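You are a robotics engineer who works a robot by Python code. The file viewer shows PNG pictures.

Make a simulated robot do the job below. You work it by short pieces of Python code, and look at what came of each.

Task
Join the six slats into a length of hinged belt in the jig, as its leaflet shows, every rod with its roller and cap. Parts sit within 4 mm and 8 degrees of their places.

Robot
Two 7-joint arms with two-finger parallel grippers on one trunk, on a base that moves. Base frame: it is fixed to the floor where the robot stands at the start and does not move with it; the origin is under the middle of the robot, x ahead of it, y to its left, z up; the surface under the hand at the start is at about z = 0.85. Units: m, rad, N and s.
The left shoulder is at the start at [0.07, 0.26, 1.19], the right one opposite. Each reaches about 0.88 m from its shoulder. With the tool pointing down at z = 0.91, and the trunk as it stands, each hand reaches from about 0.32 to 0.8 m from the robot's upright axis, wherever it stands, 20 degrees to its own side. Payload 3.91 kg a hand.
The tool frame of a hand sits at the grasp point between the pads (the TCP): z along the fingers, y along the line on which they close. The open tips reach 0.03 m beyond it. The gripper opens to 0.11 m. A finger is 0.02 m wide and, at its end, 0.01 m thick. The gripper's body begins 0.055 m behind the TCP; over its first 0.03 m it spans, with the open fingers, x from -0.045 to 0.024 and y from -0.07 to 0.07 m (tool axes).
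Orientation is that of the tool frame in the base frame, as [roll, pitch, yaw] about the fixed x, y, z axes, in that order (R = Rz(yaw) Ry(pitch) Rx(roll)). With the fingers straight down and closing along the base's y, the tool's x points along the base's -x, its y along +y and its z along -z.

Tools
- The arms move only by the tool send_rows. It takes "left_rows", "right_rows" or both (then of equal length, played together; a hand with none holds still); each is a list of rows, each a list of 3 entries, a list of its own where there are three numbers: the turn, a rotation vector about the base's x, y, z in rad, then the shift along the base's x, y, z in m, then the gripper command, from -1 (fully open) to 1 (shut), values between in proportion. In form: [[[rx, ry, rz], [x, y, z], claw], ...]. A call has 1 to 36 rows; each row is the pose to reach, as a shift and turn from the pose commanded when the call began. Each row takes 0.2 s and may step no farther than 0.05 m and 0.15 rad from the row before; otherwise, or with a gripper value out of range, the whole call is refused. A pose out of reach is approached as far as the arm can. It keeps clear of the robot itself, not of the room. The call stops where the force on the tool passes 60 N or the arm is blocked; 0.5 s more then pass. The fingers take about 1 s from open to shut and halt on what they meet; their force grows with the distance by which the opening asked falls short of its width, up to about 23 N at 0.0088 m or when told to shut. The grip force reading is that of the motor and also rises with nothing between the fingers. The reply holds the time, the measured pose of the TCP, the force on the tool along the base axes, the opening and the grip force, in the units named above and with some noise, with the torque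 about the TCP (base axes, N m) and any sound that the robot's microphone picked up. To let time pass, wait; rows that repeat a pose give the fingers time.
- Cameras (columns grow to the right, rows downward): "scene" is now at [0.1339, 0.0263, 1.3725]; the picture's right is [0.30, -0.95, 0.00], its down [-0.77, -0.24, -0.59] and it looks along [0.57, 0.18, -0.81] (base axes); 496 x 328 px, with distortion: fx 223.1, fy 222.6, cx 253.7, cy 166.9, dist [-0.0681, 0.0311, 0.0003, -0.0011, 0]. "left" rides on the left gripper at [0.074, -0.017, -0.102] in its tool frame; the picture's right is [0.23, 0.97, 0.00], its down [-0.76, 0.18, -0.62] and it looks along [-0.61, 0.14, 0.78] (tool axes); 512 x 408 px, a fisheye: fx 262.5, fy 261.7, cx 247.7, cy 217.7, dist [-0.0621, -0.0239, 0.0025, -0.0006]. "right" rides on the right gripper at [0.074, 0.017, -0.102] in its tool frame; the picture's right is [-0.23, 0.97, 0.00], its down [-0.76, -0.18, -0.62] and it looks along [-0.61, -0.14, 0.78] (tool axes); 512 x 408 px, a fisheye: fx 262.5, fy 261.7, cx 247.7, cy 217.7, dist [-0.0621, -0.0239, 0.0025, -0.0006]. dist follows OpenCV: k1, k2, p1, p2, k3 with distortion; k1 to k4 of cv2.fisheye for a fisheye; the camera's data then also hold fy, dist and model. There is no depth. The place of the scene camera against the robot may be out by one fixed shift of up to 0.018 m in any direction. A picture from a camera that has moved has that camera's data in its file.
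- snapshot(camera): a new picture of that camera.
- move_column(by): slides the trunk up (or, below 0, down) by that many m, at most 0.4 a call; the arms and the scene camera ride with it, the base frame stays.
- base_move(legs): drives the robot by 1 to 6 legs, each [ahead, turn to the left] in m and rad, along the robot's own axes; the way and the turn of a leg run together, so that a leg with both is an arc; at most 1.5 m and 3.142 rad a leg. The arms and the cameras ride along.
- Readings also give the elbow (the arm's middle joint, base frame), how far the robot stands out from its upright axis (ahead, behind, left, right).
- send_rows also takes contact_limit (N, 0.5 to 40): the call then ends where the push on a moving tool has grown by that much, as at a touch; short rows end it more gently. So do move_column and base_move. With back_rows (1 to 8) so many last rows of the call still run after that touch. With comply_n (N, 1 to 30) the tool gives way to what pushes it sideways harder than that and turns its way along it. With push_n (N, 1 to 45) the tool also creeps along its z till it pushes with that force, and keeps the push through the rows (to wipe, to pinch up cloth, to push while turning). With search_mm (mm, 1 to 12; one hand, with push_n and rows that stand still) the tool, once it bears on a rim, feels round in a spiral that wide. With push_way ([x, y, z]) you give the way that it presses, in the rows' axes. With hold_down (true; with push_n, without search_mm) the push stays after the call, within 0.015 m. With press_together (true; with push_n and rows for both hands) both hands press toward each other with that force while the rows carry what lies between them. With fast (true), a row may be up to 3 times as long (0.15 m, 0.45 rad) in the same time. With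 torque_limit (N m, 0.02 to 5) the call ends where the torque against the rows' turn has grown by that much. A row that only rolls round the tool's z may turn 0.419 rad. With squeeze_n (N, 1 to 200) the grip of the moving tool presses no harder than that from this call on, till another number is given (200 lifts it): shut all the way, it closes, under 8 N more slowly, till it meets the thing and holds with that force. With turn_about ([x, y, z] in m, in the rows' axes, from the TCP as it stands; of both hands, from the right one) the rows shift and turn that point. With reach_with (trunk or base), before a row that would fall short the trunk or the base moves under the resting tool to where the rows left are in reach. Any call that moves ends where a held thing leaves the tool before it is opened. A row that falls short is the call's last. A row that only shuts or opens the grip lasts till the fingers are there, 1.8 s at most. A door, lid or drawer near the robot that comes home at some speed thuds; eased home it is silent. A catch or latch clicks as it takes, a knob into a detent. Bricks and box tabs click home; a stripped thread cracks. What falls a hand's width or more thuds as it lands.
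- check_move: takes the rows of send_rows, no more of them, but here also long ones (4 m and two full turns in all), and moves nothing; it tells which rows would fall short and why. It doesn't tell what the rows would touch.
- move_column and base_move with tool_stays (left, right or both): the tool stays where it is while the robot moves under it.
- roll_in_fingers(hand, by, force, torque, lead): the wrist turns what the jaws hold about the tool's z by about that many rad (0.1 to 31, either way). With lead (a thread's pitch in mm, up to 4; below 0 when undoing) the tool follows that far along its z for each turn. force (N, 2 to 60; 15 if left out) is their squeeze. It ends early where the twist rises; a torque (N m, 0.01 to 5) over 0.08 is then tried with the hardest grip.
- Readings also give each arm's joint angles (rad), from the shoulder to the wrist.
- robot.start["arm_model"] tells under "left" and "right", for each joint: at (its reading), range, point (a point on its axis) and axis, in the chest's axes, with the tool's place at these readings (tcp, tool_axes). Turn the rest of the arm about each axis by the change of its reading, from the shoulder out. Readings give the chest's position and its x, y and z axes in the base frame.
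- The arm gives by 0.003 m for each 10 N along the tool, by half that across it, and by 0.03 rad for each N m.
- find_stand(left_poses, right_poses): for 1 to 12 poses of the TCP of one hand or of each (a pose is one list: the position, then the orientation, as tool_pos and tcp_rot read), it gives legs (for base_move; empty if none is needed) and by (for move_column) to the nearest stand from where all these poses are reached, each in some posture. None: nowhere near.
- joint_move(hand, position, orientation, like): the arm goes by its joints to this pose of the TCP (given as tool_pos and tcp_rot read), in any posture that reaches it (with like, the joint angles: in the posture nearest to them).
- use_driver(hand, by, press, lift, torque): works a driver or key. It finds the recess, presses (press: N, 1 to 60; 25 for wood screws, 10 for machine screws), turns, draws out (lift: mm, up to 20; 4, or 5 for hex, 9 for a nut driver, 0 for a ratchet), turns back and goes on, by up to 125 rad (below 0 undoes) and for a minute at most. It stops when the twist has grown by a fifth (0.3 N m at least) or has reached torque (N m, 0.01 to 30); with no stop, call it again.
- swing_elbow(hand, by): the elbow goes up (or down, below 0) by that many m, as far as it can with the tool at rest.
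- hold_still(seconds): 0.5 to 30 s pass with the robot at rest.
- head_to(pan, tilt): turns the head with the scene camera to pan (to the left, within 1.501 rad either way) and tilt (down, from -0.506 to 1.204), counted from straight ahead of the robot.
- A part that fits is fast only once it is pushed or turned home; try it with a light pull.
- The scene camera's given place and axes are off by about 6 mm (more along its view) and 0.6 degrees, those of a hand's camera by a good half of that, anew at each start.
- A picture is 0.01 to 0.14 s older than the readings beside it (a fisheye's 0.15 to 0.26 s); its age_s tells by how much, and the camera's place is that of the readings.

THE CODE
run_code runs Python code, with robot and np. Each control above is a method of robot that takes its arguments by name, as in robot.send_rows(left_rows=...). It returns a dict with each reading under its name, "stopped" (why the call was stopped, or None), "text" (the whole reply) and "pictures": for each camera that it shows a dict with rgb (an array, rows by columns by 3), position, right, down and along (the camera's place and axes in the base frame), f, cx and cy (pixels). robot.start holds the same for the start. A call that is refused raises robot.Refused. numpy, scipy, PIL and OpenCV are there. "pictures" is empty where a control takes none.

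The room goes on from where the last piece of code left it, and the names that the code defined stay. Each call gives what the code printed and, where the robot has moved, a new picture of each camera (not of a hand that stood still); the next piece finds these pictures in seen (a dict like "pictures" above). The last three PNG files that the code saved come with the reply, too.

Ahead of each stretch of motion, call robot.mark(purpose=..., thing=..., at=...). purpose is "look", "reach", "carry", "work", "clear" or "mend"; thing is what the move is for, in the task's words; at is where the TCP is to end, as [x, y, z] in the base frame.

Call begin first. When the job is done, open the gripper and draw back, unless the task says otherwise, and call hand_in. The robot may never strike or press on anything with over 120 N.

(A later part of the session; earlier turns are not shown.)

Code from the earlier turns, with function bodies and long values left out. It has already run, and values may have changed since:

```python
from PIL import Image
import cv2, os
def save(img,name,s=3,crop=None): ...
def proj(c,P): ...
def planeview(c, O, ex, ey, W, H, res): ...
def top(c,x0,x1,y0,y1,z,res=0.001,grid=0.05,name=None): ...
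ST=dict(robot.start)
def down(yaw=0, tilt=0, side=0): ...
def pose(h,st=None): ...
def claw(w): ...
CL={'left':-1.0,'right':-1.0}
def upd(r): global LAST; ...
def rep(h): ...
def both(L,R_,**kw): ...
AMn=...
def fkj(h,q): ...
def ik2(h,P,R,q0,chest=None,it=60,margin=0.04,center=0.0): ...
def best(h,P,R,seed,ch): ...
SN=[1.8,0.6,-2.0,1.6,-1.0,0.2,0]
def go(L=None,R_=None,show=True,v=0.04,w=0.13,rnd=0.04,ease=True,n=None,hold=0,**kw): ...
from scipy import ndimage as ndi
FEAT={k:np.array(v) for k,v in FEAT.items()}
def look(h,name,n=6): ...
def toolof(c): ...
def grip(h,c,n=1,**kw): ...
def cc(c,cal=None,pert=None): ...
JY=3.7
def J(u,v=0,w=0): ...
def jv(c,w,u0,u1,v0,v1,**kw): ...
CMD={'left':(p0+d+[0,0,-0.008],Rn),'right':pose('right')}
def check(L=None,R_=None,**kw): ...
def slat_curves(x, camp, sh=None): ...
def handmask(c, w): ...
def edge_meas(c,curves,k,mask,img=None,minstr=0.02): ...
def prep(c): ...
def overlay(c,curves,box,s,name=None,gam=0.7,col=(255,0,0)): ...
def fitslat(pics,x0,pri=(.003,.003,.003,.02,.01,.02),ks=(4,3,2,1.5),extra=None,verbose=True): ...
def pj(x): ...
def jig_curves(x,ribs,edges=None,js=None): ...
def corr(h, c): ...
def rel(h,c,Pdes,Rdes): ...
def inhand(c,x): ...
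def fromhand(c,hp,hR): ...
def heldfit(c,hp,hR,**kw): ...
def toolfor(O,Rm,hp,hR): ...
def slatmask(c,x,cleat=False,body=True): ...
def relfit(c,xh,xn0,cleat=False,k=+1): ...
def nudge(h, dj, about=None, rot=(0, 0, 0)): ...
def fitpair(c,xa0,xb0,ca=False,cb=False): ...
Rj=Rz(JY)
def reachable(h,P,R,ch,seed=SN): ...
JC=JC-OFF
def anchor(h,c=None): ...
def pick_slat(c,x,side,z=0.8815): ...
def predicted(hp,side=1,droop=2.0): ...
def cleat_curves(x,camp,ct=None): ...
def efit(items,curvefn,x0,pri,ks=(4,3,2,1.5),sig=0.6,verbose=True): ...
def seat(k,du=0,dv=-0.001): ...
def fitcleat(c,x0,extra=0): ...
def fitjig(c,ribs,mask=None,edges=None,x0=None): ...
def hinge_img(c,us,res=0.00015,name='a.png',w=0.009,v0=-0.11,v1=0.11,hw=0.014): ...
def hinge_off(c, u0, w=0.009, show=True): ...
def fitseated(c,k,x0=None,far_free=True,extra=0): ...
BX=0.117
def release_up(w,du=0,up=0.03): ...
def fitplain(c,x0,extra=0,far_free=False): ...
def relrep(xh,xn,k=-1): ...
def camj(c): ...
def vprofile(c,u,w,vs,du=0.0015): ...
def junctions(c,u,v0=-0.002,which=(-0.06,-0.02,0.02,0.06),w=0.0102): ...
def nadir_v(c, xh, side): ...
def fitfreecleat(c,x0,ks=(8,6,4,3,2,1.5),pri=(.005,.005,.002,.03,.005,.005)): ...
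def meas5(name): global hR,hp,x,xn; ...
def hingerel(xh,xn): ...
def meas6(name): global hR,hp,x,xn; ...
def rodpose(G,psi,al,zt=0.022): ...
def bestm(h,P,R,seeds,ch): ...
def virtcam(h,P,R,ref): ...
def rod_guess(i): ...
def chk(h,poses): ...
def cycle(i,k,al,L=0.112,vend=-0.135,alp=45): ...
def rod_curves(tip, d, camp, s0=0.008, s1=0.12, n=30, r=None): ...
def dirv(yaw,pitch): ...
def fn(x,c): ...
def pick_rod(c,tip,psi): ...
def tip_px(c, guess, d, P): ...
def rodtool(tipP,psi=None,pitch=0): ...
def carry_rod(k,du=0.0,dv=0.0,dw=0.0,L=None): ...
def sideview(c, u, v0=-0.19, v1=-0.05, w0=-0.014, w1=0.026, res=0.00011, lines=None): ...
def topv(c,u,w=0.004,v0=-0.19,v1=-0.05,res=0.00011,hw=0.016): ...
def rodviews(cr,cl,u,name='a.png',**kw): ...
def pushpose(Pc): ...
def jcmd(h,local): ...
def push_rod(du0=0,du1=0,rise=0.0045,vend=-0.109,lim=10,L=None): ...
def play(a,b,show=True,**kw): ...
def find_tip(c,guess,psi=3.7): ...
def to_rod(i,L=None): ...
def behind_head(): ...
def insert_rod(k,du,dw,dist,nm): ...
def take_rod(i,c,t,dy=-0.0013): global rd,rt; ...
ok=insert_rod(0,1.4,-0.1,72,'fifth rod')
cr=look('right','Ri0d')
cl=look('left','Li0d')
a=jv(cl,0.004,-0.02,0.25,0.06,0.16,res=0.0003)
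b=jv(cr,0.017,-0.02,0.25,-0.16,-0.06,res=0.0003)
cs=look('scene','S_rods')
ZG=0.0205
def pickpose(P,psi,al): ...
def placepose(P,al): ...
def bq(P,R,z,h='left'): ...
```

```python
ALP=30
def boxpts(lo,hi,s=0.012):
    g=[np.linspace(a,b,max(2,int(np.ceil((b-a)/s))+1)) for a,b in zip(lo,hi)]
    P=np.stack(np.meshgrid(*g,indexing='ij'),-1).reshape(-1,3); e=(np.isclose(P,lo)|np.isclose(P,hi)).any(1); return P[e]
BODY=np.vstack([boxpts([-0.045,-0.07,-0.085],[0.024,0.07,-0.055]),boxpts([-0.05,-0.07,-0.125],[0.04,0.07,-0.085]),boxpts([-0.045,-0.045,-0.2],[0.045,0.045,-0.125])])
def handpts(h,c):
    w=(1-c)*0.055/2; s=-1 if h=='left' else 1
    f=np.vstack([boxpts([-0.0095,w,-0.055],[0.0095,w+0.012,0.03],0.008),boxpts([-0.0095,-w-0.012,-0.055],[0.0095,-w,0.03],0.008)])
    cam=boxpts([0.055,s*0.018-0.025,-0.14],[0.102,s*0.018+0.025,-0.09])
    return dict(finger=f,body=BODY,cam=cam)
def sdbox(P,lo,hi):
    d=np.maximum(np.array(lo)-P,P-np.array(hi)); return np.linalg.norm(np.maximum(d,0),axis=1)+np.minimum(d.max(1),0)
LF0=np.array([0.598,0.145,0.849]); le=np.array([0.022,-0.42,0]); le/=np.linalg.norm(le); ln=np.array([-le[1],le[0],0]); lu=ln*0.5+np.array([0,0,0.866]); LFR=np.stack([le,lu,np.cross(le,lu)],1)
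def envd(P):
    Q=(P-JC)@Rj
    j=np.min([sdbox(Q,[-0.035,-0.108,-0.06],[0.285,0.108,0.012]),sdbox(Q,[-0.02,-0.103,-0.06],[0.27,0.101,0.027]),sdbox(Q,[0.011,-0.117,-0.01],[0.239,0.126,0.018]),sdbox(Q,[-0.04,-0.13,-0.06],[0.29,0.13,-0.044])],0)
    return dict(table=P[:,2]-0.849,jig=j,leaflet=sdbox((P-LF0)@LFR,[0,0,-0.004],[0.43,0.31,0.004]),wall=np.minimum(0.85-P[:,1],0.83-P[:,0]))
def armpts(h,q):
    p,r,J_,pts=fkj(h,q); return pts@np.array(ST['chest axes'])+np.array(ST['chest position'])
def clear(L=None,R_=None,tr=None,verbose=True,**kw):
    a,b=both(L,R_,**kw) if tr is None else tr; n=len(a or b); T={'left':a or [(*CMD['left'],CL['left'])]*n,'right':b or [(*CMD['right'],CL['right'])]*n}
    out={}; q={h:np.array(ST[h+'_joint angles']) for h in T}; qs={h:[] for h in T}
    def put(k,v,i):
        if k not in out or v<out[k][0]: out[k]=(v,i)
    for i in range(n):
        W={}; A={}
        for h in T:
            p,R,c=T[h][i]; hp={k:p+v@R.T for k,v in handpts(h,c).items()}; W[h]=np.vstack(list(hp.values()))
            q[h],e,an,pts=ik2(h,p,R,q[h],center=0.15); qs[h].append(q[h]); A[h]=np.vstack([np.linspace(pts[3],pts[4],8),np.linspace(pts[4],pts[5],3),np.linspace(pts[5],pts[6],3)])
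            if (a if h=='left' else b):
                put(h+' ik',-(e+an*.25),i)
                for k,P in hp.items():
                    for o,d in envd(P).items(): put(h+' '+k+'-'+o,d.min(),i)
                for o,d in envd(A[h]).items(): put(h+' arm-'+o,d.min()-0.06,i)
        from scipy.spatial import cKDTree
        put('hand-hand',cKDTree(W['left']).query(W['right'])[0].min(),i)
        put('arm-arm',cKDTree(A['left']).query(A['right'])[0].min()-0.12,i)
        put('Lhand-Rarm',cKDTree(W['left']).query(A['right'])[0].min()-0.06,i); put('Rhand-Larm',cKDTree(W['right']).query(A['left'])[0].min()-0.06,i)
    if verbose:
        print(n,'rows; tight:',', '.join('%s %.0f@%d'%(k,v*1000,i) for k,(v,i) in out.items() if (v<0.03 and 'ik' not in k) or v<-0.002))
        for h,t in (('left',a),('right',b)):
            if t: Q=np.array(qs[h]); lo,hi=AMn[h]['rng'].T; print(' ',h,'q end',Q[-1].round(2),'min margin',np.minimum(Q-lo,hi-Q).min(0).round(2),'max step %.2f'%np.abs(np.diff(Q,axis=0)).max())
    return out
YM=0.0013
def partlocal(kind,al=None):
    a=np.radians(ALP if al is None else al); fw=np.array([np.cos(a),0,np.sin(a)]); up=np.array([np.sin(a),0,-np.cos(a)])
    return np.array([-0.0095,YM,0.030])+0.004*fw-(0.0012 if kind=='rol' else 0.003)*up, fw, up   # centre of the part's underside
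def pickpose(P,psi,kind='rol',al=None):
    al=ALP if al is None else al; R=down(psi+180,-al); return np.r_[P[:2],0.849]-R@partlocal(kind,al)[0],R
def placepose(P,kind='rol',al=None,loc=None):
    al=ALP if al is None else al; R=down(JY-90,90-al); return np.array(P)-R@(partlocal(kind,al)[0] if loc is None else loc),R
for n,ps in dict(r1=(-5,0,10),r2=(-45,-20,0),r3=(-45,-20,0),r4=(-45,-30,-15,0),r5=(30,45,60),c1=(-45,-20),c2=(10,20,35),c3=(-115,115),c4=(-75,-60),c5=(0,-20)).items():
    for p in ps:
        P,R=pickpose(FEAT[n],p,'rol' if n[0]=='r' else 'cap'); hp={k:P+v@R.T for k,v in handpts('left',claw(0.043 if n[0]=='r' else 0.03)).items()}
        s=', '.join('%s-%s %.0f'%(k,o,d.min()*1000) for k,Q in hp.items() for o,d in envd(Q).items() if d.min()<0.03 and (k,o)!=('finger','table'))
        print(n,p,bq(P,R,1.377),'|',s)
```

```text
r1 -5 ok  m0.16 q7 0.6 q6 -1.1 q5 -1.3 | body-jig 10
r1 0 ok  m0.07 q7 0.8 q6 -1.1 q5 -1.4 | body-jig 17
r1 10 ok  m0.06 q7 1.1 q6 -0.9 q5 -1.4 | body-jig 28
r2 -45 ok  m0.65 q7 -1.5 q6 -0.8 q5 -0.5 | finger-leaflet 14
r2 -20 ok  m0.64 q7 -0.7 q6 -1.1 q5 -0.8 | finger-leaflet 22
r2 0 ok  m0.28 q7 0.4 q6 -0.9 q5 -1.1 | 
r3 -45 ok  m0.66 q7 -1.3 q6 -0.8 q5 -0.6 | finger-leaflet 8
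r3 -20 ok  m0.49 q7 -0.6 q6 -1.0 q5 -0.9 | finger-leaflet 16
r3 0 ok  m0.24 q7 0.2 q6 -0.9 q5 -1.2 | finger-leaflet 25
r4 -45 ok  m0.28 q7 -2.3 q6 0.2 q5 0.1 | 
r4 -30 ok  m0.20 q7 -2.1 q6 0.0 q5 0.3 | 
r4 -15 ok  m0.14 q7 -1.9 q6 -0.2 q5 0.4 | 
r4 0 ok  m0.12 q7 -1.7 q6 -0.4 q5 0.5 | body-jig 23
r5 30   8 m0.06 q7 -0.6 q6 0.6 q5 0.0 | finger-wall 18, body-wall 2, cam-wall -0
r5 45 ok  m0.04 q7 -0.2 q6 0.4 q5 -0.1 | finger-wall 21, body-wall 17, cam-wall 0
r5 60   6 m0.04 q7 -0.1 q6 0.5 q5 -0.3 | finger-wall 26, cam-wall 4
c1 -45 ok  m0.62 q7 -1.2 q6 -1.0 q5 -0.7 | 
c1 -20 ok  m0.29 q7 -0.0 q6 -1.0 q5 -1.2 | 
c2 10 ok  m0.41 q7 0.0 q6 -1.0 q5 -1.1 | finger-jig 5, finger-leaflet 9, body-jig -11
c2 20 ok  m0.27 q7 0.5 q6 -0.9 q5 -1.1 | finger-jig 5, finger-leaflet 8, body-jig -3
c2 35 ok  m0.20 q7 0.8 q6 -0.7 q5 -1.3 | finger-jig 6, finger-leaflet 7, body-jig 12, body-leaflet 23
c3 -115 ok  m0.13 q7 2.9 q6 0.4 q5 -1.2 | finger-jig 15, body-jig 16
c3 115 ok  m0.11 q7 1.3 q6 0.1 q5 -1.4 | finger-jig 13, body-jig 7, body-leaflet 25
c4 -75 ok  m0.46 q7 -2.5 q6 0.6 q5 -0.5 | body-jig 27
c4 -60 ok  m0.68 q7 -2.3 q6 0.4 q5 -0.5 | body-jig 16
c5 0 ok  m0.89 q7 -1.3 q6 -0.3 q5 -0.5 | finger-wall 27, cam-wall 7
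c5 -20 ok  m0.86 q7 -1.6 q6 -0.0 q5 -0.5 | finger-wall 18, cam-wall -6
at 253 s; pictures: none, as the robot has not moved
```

```python
P,R=pickpose(FEAT['r4'],-20); p0,R0=CMD['left']
H=P+[0,0,0.03]
wl=[(np.array([0.37,0.50,0.985]),down(168,-12),claw(0.04)),(H+[0,0,0.03],R,claw(0.044)),(H,R,claw(0.044))]
clear(L=wl,rnd=0.03)
if check(L=wl,rnd=0.03):
    robot.mark(purpose='reach',thing='first roller',at=P.tolist())
    go(L=wl,rnd=0.03,hold=2); c=look('left','Lr4h'); save(c['rgb'],'a.png',2)
    top(cc(c),FEAT['r4'][0]-0.03,FEAT['r4'][0]+0.03,FEAT['r4'][1]-0.03,FEAT['r4'][1]+0.03,0.860,res=0.0001,grid=0.01,name='b.png')
```

```text
11 rows; tight: left finger-jig 12@0
  left q end [ 0.42  1.63 -1.81  1.92  0.31 -0.1  -1.98] min margin [1.54 0.81 0.5  0.21 0.21 1.57 1.02] max step 0.34
11 rows: every row is in reach
t 256.4 rows 13 stopped: None
left p [0.3467 0.5513 0.9137] rpy [-179.9  -30.2  -20.1] F [0.3, 0.1, -0.5] T [-0.03, 0.0, 0.01] w 0.044 gf 0.0
   err mm [-3.5  2.9  2.8] deg [ 0.05 -0.23  0.02] q [ 1.18  1.7  -2.47  1.93  0.19 -0.09 -2.03] chest z 1.376
at 256 s; pictures: scene, left, a.png, b.png
```

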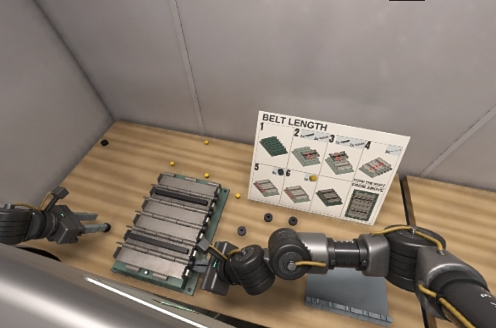

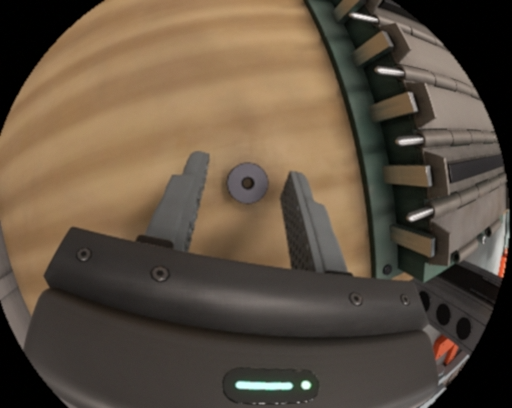

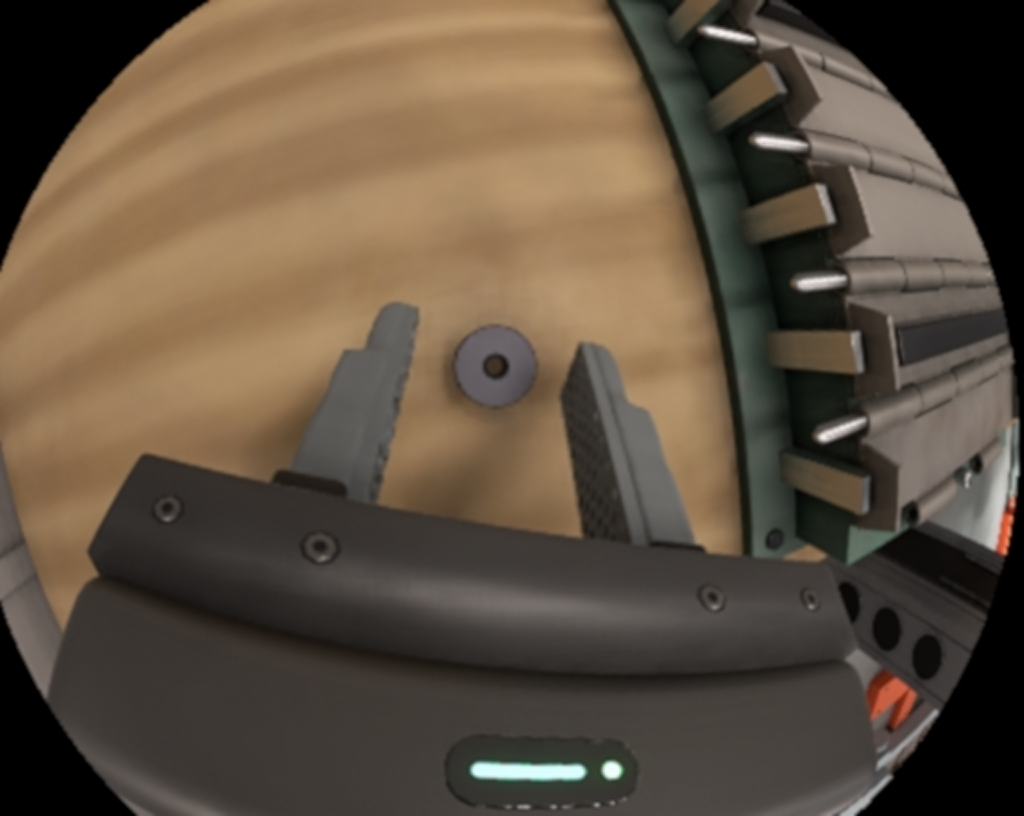

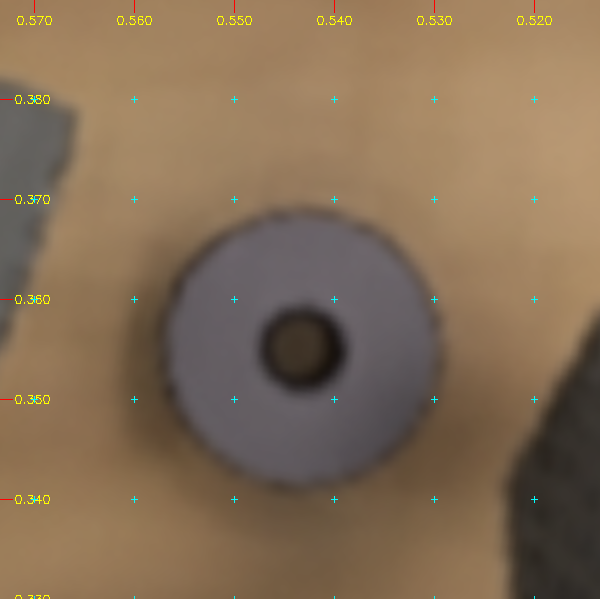

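```python
def find_part(c,guess,kind,name=None):
    o=cc(c); z=0.860 if kind=='rol' else 0.863; res=0.0002; hw=0.024
    im=planeview(o,[guess[0]+hw,guess[1]+hw,z],[0,-1,0],[-1,0,0],2*hw,2*hw,res).astype(float)
    if kind=='rol': s=-(im[...,0]-im[...,2])/(im.sum(-1)+1)
    else: s=(im[...,1]-im[...,2])/(im.sum(-1)+1)
    s=ndi.gaussian_filter(s,1); bg=np.percentile(s,40); rad=(0.0135 if kind=='rol' else 0.008)/res
    yy,xx=np.mgrid[-int(rad)-8:int(rad)+9,-int(rad)-8:int(rad)+9]; rr=np.hypot(xx,yy); K=((rr<rad)&(rr>rad-7))*1.0; K/=K.sum(); K2=((rr>=rad)&(rr<rad+7))*1.0; K-=K2/K2.sum()
    sc=cv2.filter2D(s,-1,K); m=int(rad); sc[:m]=-9; sc[-m:]=-9; sc[:,:m]=-9; sc[:,-m:]=-9
    i,j=np.unravel_index(np.argmax(sc),sc.shape)
    if name:
        v=cv2.resize(im.astype(np.uint8),None,fx=3,fy=3,interpolation=cv2.INTER_CUBIC); cv2.circle(v,(int(j*3+1),int(i*3+1)),int(rad*3),(0,255,0),1); Image.fromarray(v).save(name)
    return np.array([guess[0]+hw-(i+.5)*res,guess[1]+hw-(j+.5)*res,z])
def take_part(c,t,psi,kind,al=None,dz=-0.0012,sq=None):
    P,R=pickpose(t,psi,kind,al); pt=toolof(c)[0]; pm=(pt+pose('left')[0])/2
    P=P+(CMD['left'][0]-np.r_[pt[:2],pm[2]])+[0,0,dz]; w=0.038 if kind=='rol' else 0.026
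    go(L=[(P+[0,0,0.012],R),(P,R,claw(w))],v=0.012,rnd=0.006); grip('left',1.0)
t=find_part(c,FEAT['r4'],'rol','b.png'); print(t, toolof(c)[0], pose('left')[0])
take_part(c,t,-20,'rol'); c2=look('left','Lr4g'); save(c2['rgb'],'a.png',4,(150,100,350,260))
```

```text
[0.3548 0.5434 0.86  ] [0.3478 0.5519 0.9144] [0.3467 0.5513 0.9137]
t 257.7 rows 5 stopped: None
left p [0.3459 0.5453 0.8796] rpy [179.9 -30.6 -20. ] F [0.9, 2.3, 10.6] T [-0.13, -0.05, -0.03] w 0.0377 gf 0.0
   err mm [-1.7  0.5  3. ] deg [-0.28 -0.53 -0.04] q [ 1.1   1.54 -2.58  1.85  0.41 -0.1  -1.97] chest z 1.3759
t 258.5 stopped None
left p [0.3439 0.5455 0.8809] rpy [180.  -30.5 -20.1] F [-1.5, 0.5, 9.4] T [-0.04, 0.02, -0.04] w 0.0271 gf 22.6
at 259 s; pictures: scene, left, b.png, a.png
```

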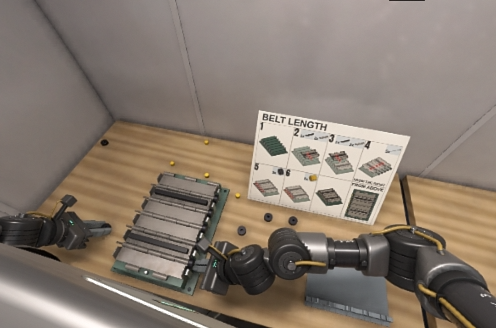

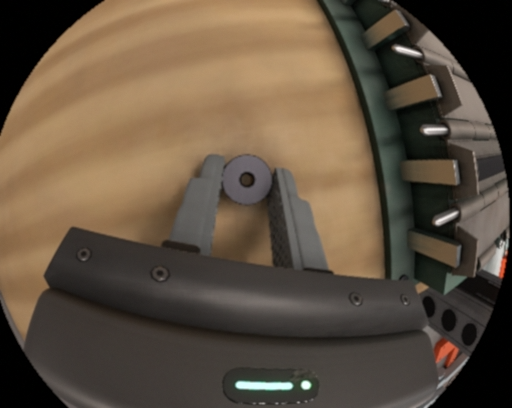

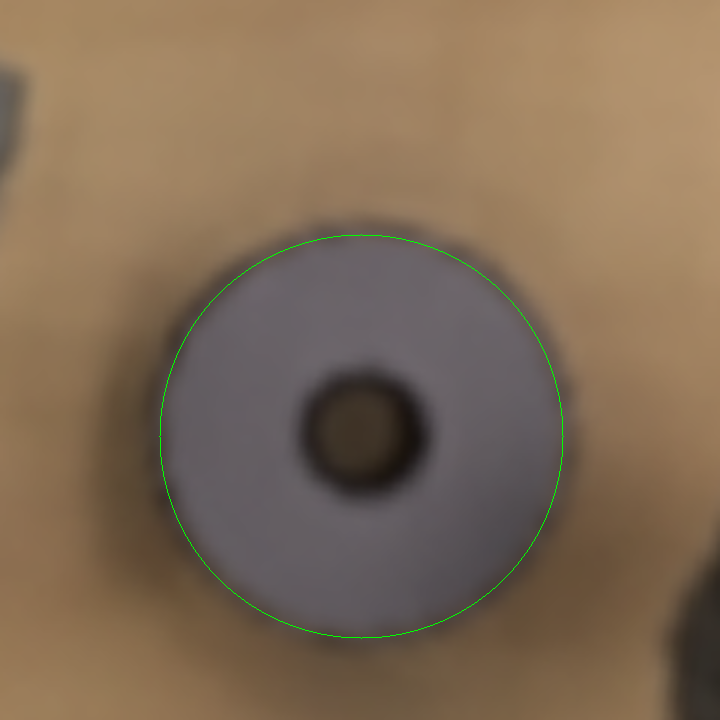

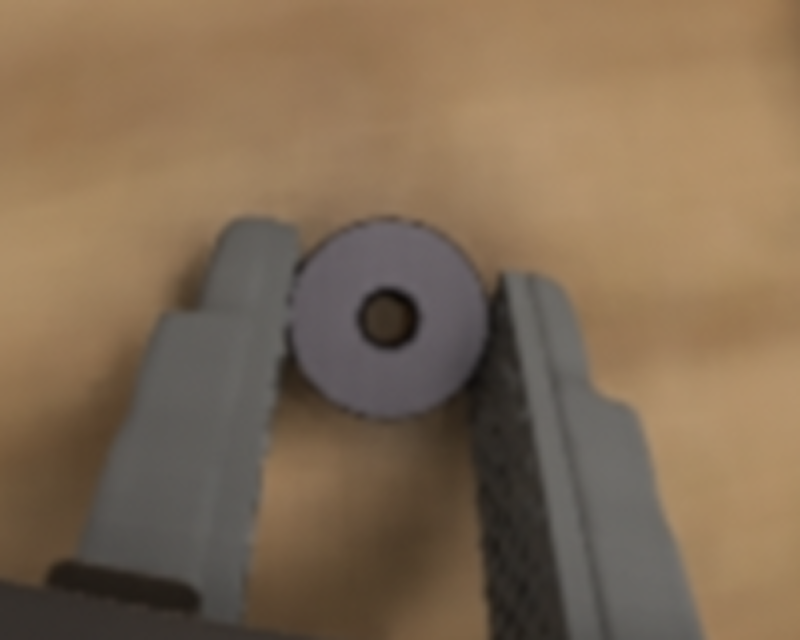

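```python
t2=find_part(c2,t,'rol'); pt,Rt=toolof(c2); print('top centre in tool',Rt.T@(t2-pt)*1000,'nominal underside',partlocal('rol')[0]*1000, camj(c2)*1000)
a=jv(c2,0.004,0.0,0.16,0.08,0.15,res=0.00018,grid=0.005); b=jv(c,0.004,0.0,0.16,0.08,0.15,res=0.00018,grid=0.005)
Image.fromarray(np.hstack([a,b])).save('a.png')
```

```text
top centre in tool [-0.7982  1.6398 24.0157] nominal underside [-6.6359  1.3    33.0392] [ 65.0947 225.2241 100.8189]
at 259 s; pictures: a.png
```

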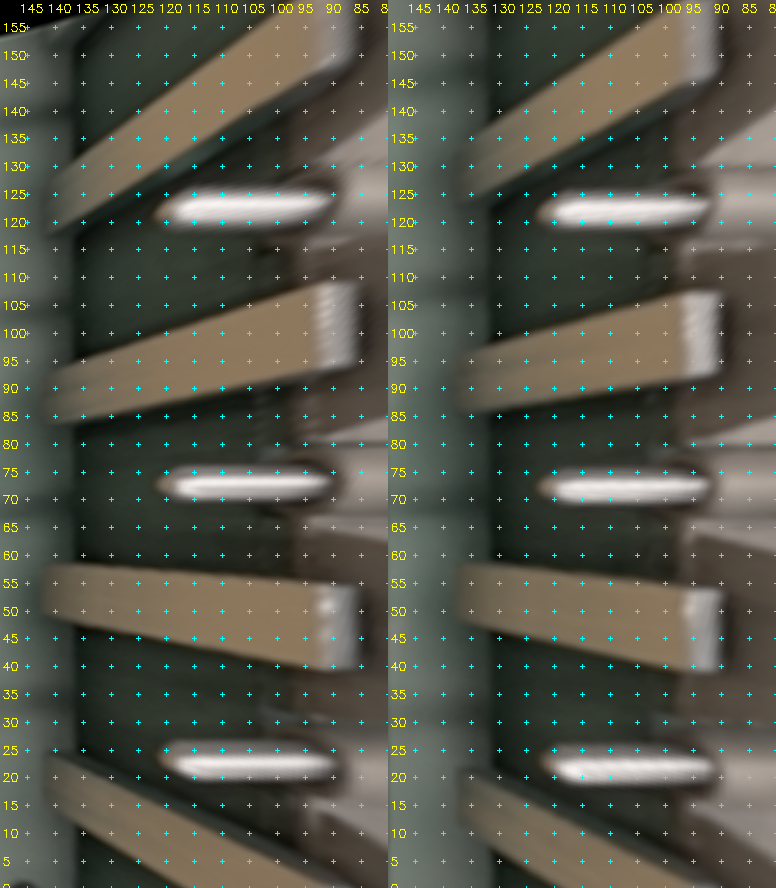

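```python
def inhand(c2,t,kind,al=None):
    global PL,PT
    t2=find_part(c2,t,kind); pt,Rt=toolof(c2); PT=Rt.T@(t2-pt); PL=PT-(0.011 if kind=='rol' else 0.014)*partlocal(kind,al)[2]; print('part face in tool',(PL*1000).round(1))
inhand(c2,t,'rol')
Pp,Rp=placepose(J(0.023,0.133,0.004),loc=PL); p,R=CMD['left']
wl=[(p+[0,0,0.05],R),(np.array([0.335,0.55,0.965]),down(217,15)),(Pp+Rj@[0,0.03,0.012],Rp),(Pp,Rp)]
clear(L=wl,rnd=0.025,w=0.14)
if check(L=wl,rnd=0.025,w=0.14):
    robot.mark(purpose='carry',thing='first roller, to the first rod',at=Pp.tolist())
    go(L=wl,rnd=0.025,w=0.14,hold=3); c=look('left','Lp0a'); save(c['rgb'],'a.png',2); print(camj(c)*1000)
```

```text
part face in tool [-6.3  1.6 33.5]
22 rows; tight: left finger-table 10@0, left finger-jig 8@21, left cam-table 24@21
  left q end [ 0.05  1.43 -1.15  1.45 -0.44  1.01  0.03] min margin [1.21 0.85 0.37 0.45 0.37 0.95 1.02] max step 0.20
22 rows: every row is in reach
t 263.7 rows 25 stopped: None
left p [0.3161 0.4942 0.9185] rpy [-180.    59.8   93.5] F [0.0, 0.7, 0.4] T [0.04, 0.03, -0.01] w 0.0271 gf 23.0
   err mm [-1.7  2.5  2.4] deg [ 0.24  0.03 -0.22] q [ 0.58  1.46 -1.83  1.49 -0.17  1.02  0.18] chest z 1.3751
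[  5.3345 287.2986   7.6155]
at 264 s; pictures: scene, left, a.png
```

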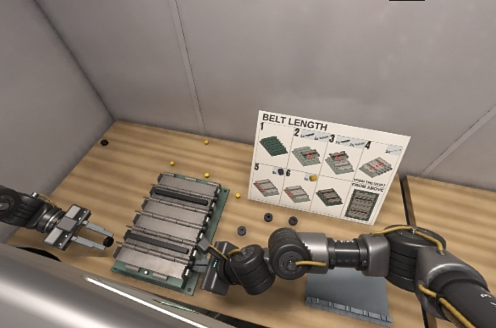

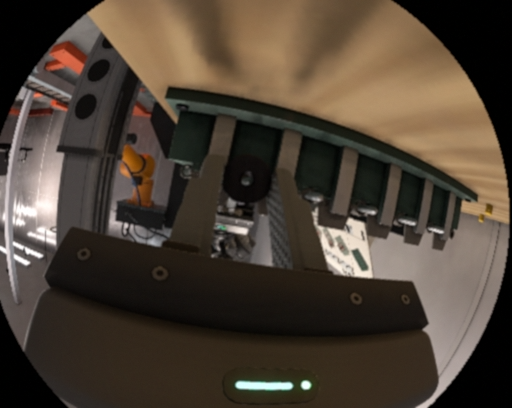

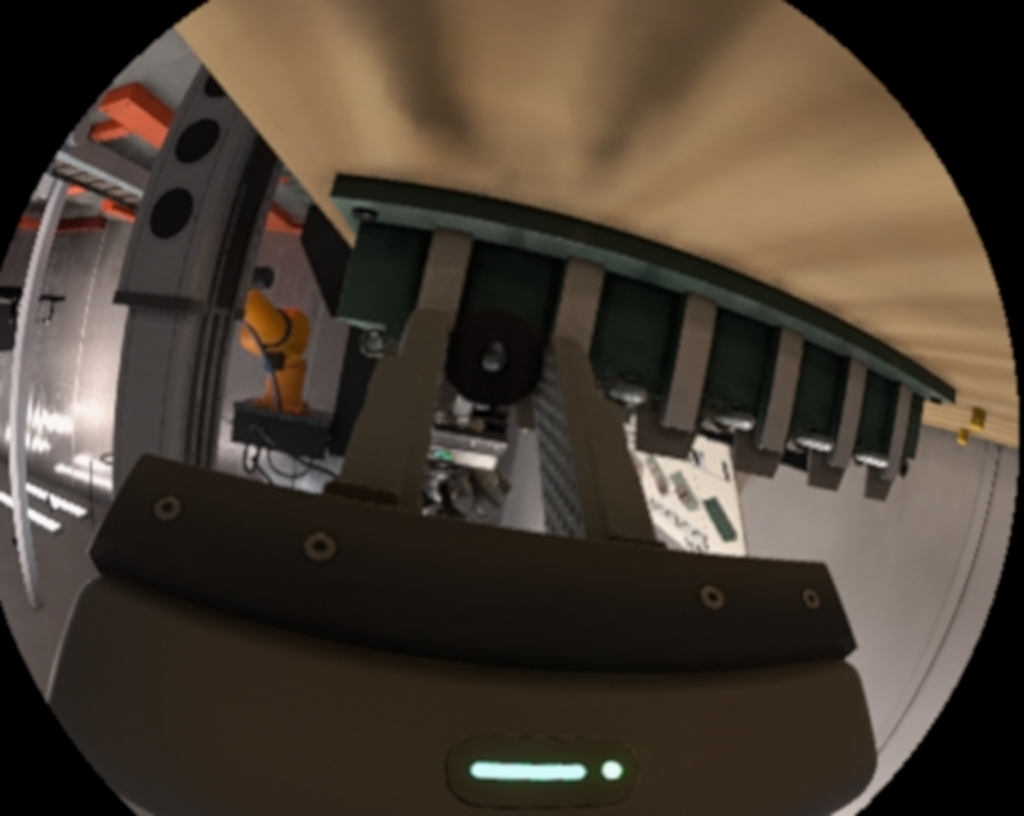

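```python
def endview(c,v,u0,u1,w0=-0.022,w1=0.030,res=0.00011,gam=0.5,marks=(),grid=0.005):
    # plane v=const seen from the left side of the jig: u grows to the right, w upward
    o=dict(cc(c)); o['rgb']=np.clip((o['rgb']/255.)**gam*255,0,255).astype(np.uint8)
    im=planeview(o,J(u0,v,w1),Rj[:,0],-Rj[:,2],u1-u0,w1-w0,res).copy()
    px=lambda u,w:((u-u0)/res-.5,(w1-w)/res-.5)
    for u in np.arange(np.ceil(u0/grid)*grid,u1,grid):
        cv2.putText(im,'%d'%round(u*1000),(int(px(u,0)[0])-8,12),0,0.38,(255,255,0),1)
        for w in np.arange(np.ceil(w0/grid)*grid,w1,grid): cv2.drawMarker(im,tuple(int(round(x)) for x in px(u,w)),(0,255,255),cv2.MARKER_CROSS,4,1)
    for w in np.arange(np.ceil(w0/grid)*grid,w1,grid): cv2.putText(im,'%d'%round(w*1000),(2,int(px(0,w)[1])+4),0,0.38,(255,255,0),1)
    for (u,w,r) in marks: cv2.circle(im,tuple(int(round(x*16)) for x in px(u,w)),int(r/res*16),(255,0,0),1,cv2.LINE_AA,4)
    return im
def jtool(c,loc): p,R=toolof(c); return Rj.T@(p+R@loc-JC)
a=jtool(c,PT); b=jtool(c,PL); print(a*1000,b*1000)
Image.fromarray(np.vstack([endview(c,0.1225,0.0,0.135,marks=[(b[0],b[2],0.003)]),endview(c,a[1],0.0,0.135,marks=[(a[0],a[2],0.014),(a[0],a[2],0.0043)])])).save('a.png')
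```

```text
[ 20.3792 145.5982   5.836 ] [ 20.3329 134.5985   5.7666]
at 264 s; pictures: a.png
```

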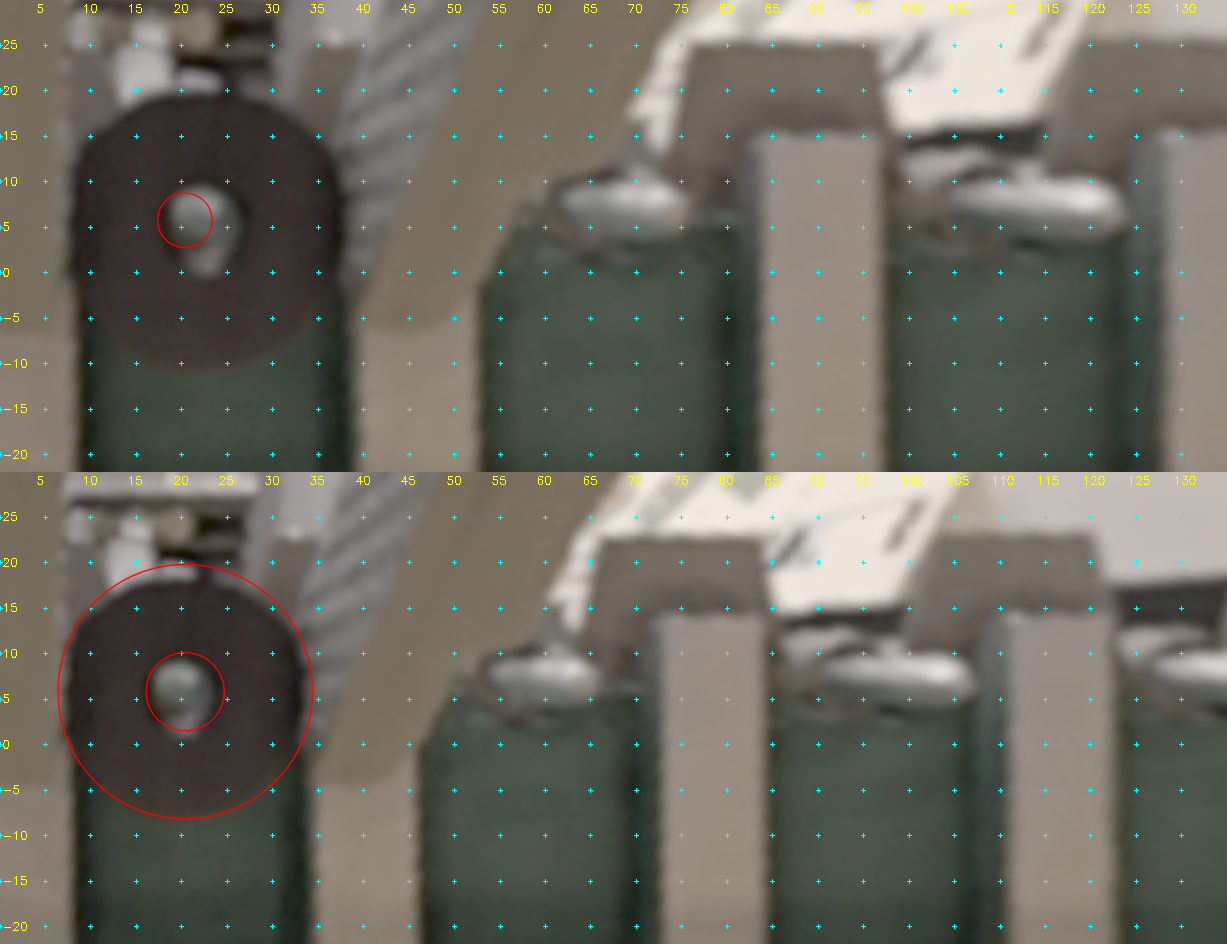

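```python
c=look('left','Lp0a',n=16); a=jtool(c,PT); b=jtool(c,PL); print(a*1000,b*1000,camj(c)*1000)
Image.fromarray(np.hstack([endview(c,0.120,0.005,0.04,-0.012,0.024,res=0.00006,gam=0.6),endview(c,0.120,0.055,0.09,-0.012,0.024,res=0.00006,gam=0.6)])).save('a.png')
Image.fromarray(endview(c,0.120,-0.04,0.26,-0.055,0.035,res=0.00022,gam=0.6,grid=0.01)).save('b.png')
```

```text
[ 20.3932 145.6121   5.8423] [ 20.347  134.6124   5.7733] [  5.3345 287.2986   7.6155]
at 264 s; pictures: a.png, b.png
```

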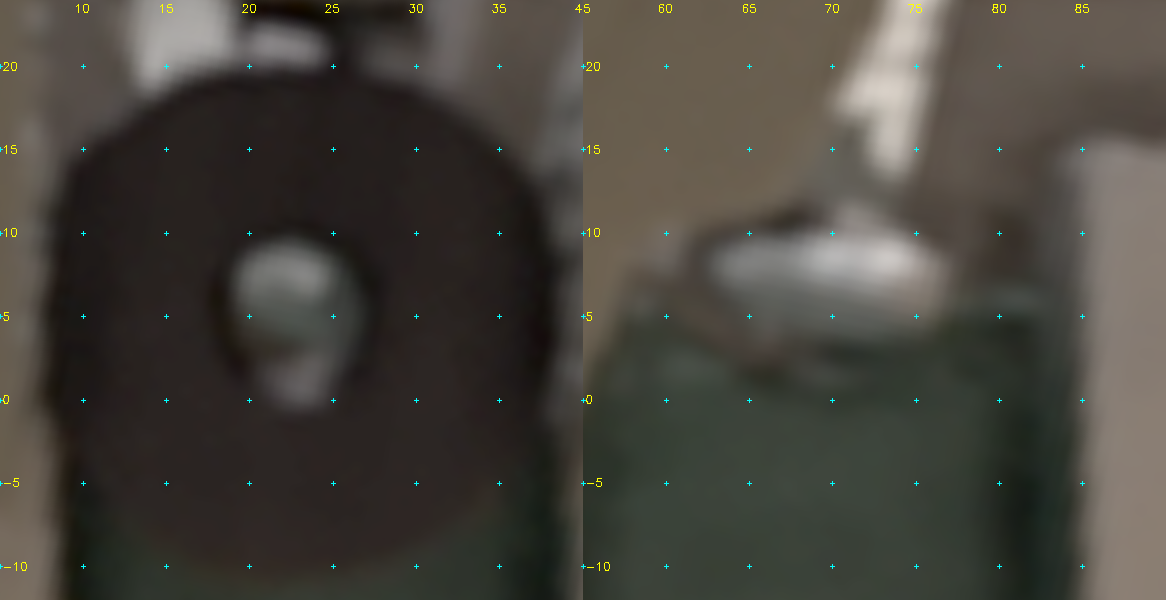

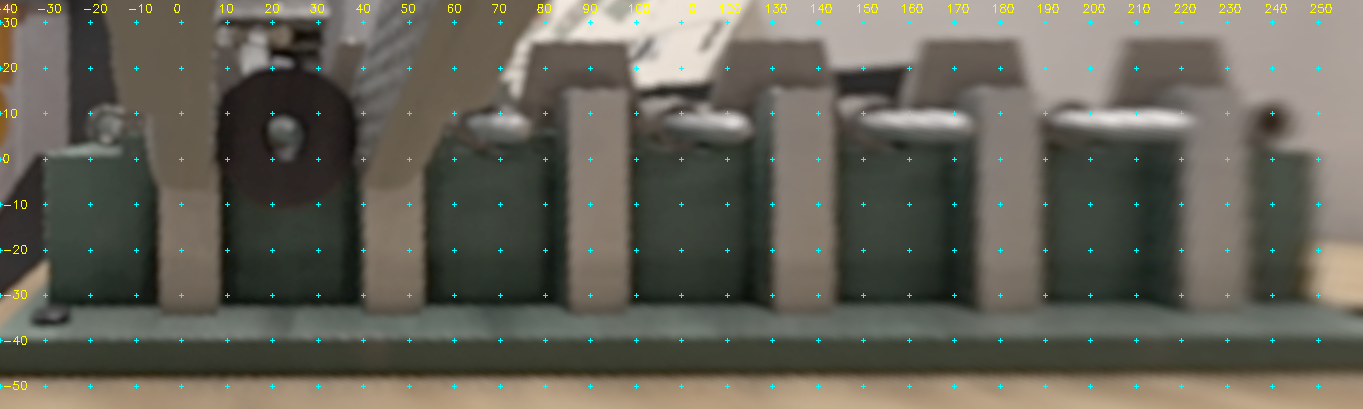

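```python
def posts(c,v=0.1014,wr=(-0.034,-0.022),skip=()):
    # centres of the jig's side posts -> u of the first post and true depth, in this picture's own frame
    o=cc(c); us=np.arange(-0.03,0.28,0.0002); P=JC+np.stack(np.broadcast_arrays(us[:,None],v,np.linspace(*wr,10)[None,:]),-1)@Rj.T; uv=proj(o,P)
    g=c['rgb'].astype(np.float32); s=ndi.map_coordinates(g[...,0]+0.5*g[...,2],[uv[...,1],uv[...,0]],order=1).mean(1); s=s**1.3; d=np.gradient(ndi.gaussian_filter1d(s,2.5))
    cam=camj(c); res=[]
    for i in range(6):
        if i in skip or abs(0.05*i-cam[0])>0.19: continue
        m=np.where(abs(us-0.05*i)<0.010)[0]; sc=[d[j-37]-d[j+37] for j in m]; j=m[np.argmax(sc)]
        def edge(j0,sg):
            k=np.arange(j0-8,j0+9); w=np.clip(sg*d[k]-0.4*(sg*d[k]).max(),0,None); return (w*us[k]).sum()/w.sum()
        a,b=edge(j-37,1),edge(j+37,-1); res.append((i,(a+b)/2,b-a))
    res=np.array(res); A=np.polyfit(res[:,0]*0.05,res[:,1],1); e=res[:,1]-np.polyval(A,res[:,0]*0.05)
    u0=cam[0]+(A[1]-cam[0])/A[0]; vp=cam[1]-(cam[1]-v)/A[0]
    print('posts',res[:,0].astype(int),'width',(res[:,2]*1000).round(1),'resid',(e*1000).round(1),'u0 %.1f v %.1f'%(u0*1000,vp*1000))
    return u0,vp
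posts(c)
P,R=nudge('left',(5.5,-6,1.2)); go(L=[(P,R)],v=0.005,hold=2)
def rollview(c,k,name='a.png',rad=0.0137):
    a=jtool(c,PT); b=jtool(c,PL); cam=camj(c); u0,vp=posts(c); ur=u0+0.025+0.05*k
    print('part back',(a*1000).round(1),'face',(b*1000).round(1),'cam',(cam*1000).round(1),'rod u %.1f  du %.1f  face to posts %.1f'%(ur*1000,(ur-b[0])*1000,(b[1]-vp)*1000))
    vt=vp+0.015
    Image.fromarray(np.vstack([endview(c,vt,ur-0.07,ur+0.07,-0.018,0.028),endview(c,a[1],ur-0.07,ur+0.07,-0.018,0.028,marks=[(a[0],a[2],rad),(a[0],a[2],0.0043)])])).save(name)
c=look('left','Lp0b',n=10); rollview(c,0)
```

```text
posts [0 1 2 3] width [14.2 14.2 14.1 14.3] resid [ 0.1 -0.1 -0.   0. ] u0 1.2 v 101.8
t 265.0 rows 6 stopped: None
left p [0.3228 0.4872 0.9203] rpy [180.   59.6  93.4] F [0.7, 0.3, -0.2] T [-0.03, -0.02, 0.01] w 0.0271 gf 23.1
   err mm [-0.8  1.1  3. ] deg [ 0.36  0.   -0.28] q [ 0.6   1.46 -1.82  1.51 -0.19  1.    0.18] chest z 1.3751
posts [0 1 2 3 4] width [14.3 14.2 14.1 14.2 14.6] resid [ 0.1 -0.1 -0.1 -0.   0.1] u0 2.0 v 101.7
part back [ 27.2 138.5   7.8] face [ 27.2 127.5   7.7] cam [ 12.3 280.2   9.7] rod u 27.0  du -0.2  face to posts 25.8
at 265 s; pictures: scene, left, a.png
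```

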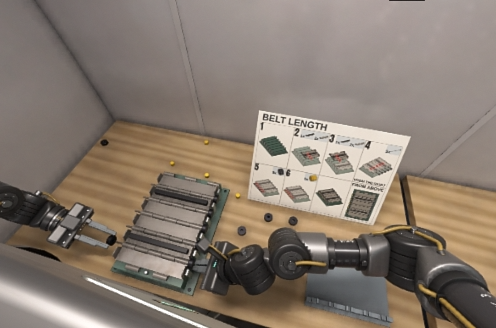

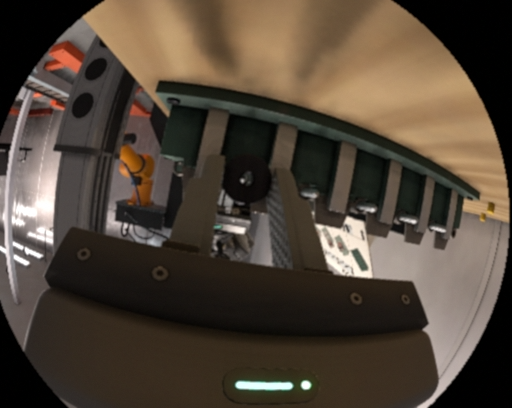

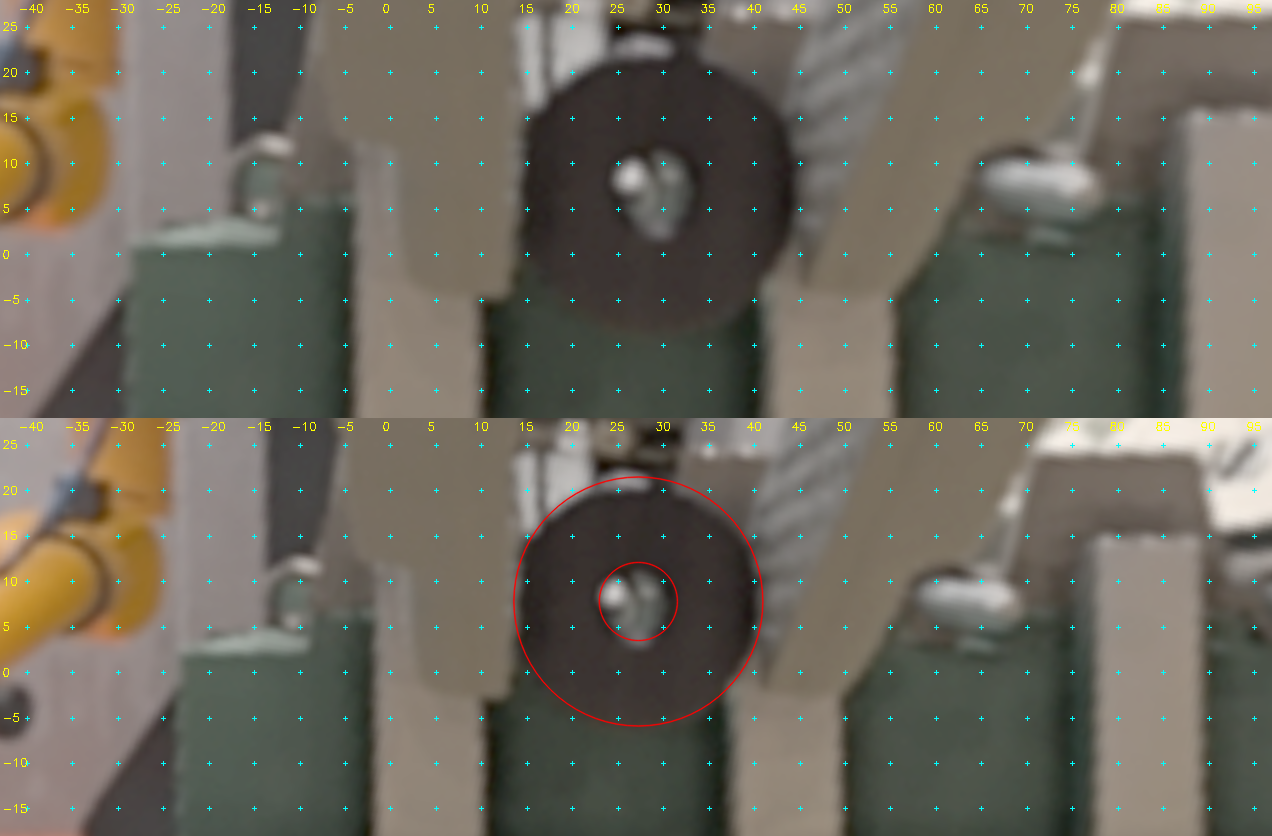

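```python
P,R=nudge('left',(0,-27,0))
robot.mark(purpose='work',thing='first roller, onto its rod',at=P.tolist())
go(L=[(P,R)],v=0.004,contact_limit=4,ease=False); print(LAST['stopped']); rep('right')
c=look('left','Lp0c',n=10); rollview(c,0)
```

```text
t 267.2 rows 7 stopped: stopped in row 7 (left hand): the force on the tool changed by as much as was asked; the commanded pose now li
left p [0.3245 0.4627 0.9195] rpy [-180.    59.8   93.5] F [-0.3, 0.1, -1.1] T [0.01, 0.01, 0.01] w 0.0271 gf 22.1
   err mm [-0.9  3.5  2.2] deg [ 0.24  0.03 -0.22] q [ 0.59  1.46 -1.8   1.59 -0.18  0.92  0.21] chest z 1.3751
stopped in row 7 (left hand): the force on the tool changed by as much as was asked; the commanded pose now lies on the row's line, as far along as the tool got
right p [0.3425 0.184  0.9169] rpy [179.8 -44.8  94. ] F [0.4, -1.9, -0.5] T [-0.03, -0.03, 0.0] w 0.0035 gf 0.1
posts [0 1 2 3 4] width [14.2 14.  14.  14.3 14.6] resid [ 0.1 -0.1 -0.1 -0.   0.1] u0 0.4 v 101.3
part back [ 25.6 112.7   7.7] face [ 25.6 101.7   7.6] cam [ 10.6 254.4   9.7] rod u 25.4  du -0.2  face to posts 0.4
at 267 s; pictures: scene, left, a.png
```

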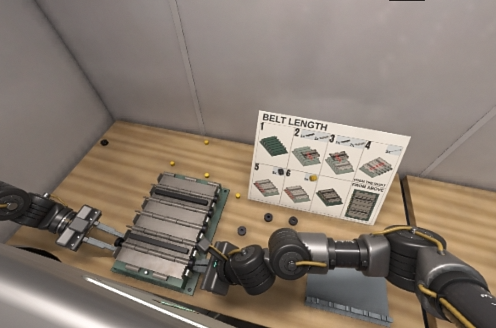

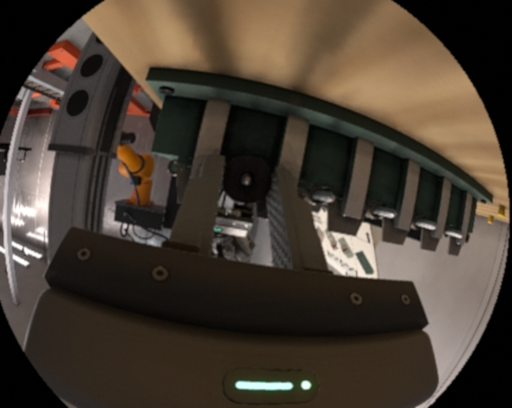

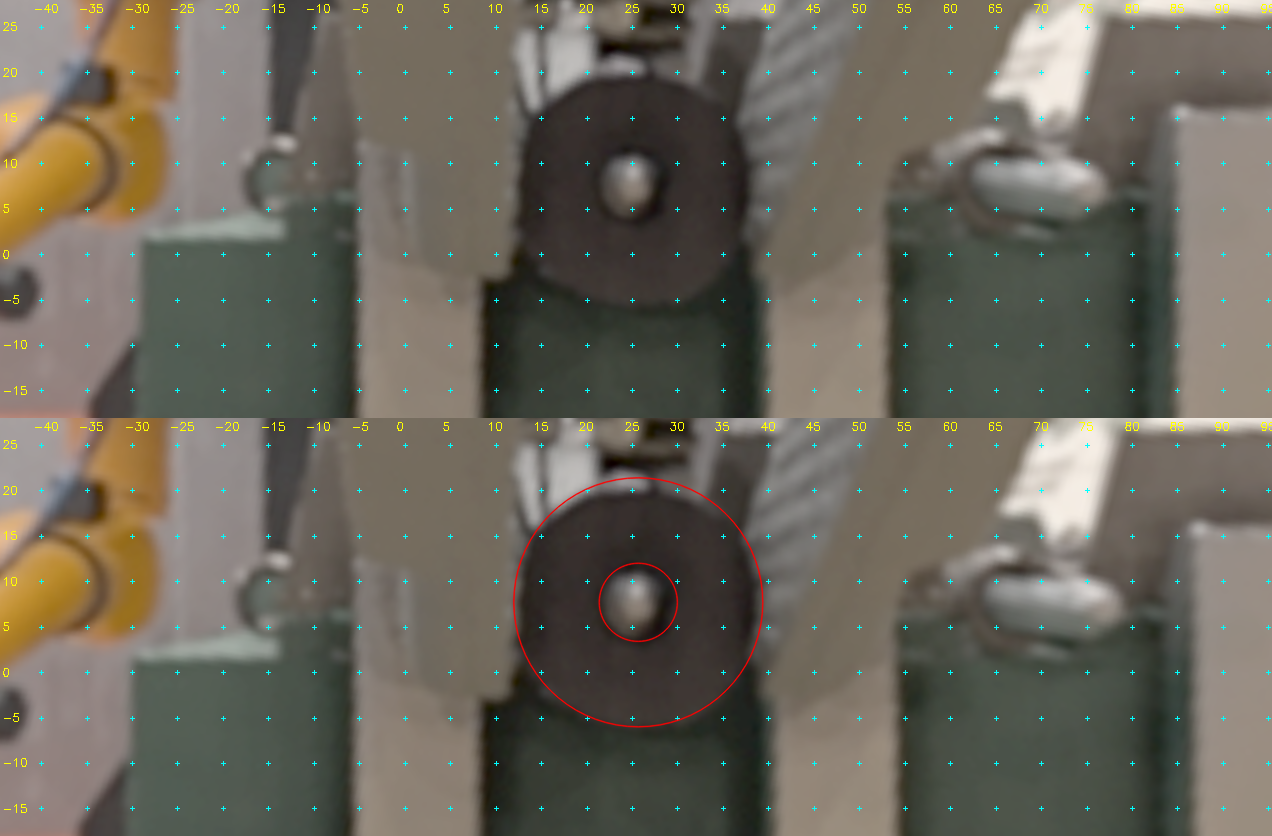

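```python
def roller_home(nm,back=14,gap=0.014,fw=11):
    anchor('left'); p,R=CMD['left']; c1,c2_=claw(0.035),claw(gap); pb=p+Rj@[0,back/1000,0]
    robot.mark(purpose='work',thing=nm+', pushed home',at=(pb-Rj@[0,0.009,0]).tolist())
    play([(p,R,c1),((p+pb)/2,R,c1),(pb,R,c1),(pb,R,c2_)],None)
    go(L=[(pb-Rj@[0,fw/1000,0],R)],v=0.004,contact_limit=3,ease=False); print(LAST['stopped'])
roller_home('first roller',fw=12)
c=look('left','Lp0d',n=10); rollview(c,0); rep('right')
```

```text
t 269.1 rows 4 stopped: None
left p [0.3244 0.4767 0.9187] rpy [-179.8   59.8   93.9] F [-0.1, 0.4, 0.2] T [0.0, 0.03, 0.0] w 0.014 gf 0.1
   err mm [ 0.8  0.  -0.8] deg [ 0.23  0.12 -0.03] q [ 0.58  1.46 -1.8   1.54 -0.18  0.97  0.2 ] chest z 1.3751
t 270.7 rows 4 stopped: stopped in row 4 (left hand): the force on the tool changed by as much as was asked; the commanded pose now li
left p [0.3243 0.4668 0.9176] rpy [-179.8   59.8   93.9] F [0.8, 0.1, -0.1] T [0.02, 0.0, -0.02] w 0.014 gf 0.0
   err mm [-0.1  2.1 -1.9] deg [ 0.23  0.12 -0.03] q [ 0.58  1.46 -1.8   1.57 -0.18  0.94  0.21] chest z 1.3751
stopped in row 4 (left hand): the force on the tool changed by as much as was asked; the commanded pose now lies on the row's line, as far along as the tool got
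posts [0 1 2 3 4] width [14.5 14.2 14.2 14.4 14.6] resid [ 0.1 -0.1 -0.1 -0.   0.1] u0 0.6 v 103.0
part back [ 27.  118.9   6.5] face [ 27.  107.9   6.4] cam [ 11.6 260.5   8.2] rod u 25.6  du -1.4  face to posts 5.0
right p [0.3428 0.184  0.9152] rpy [179.7 -44.9  94. ] F [-0.1, -2.0, 0.3] T [-0.01, -0.01, 0.05] w 0.0034 gf 0.1
at 271 s; pictures: scene, left, a.png
```

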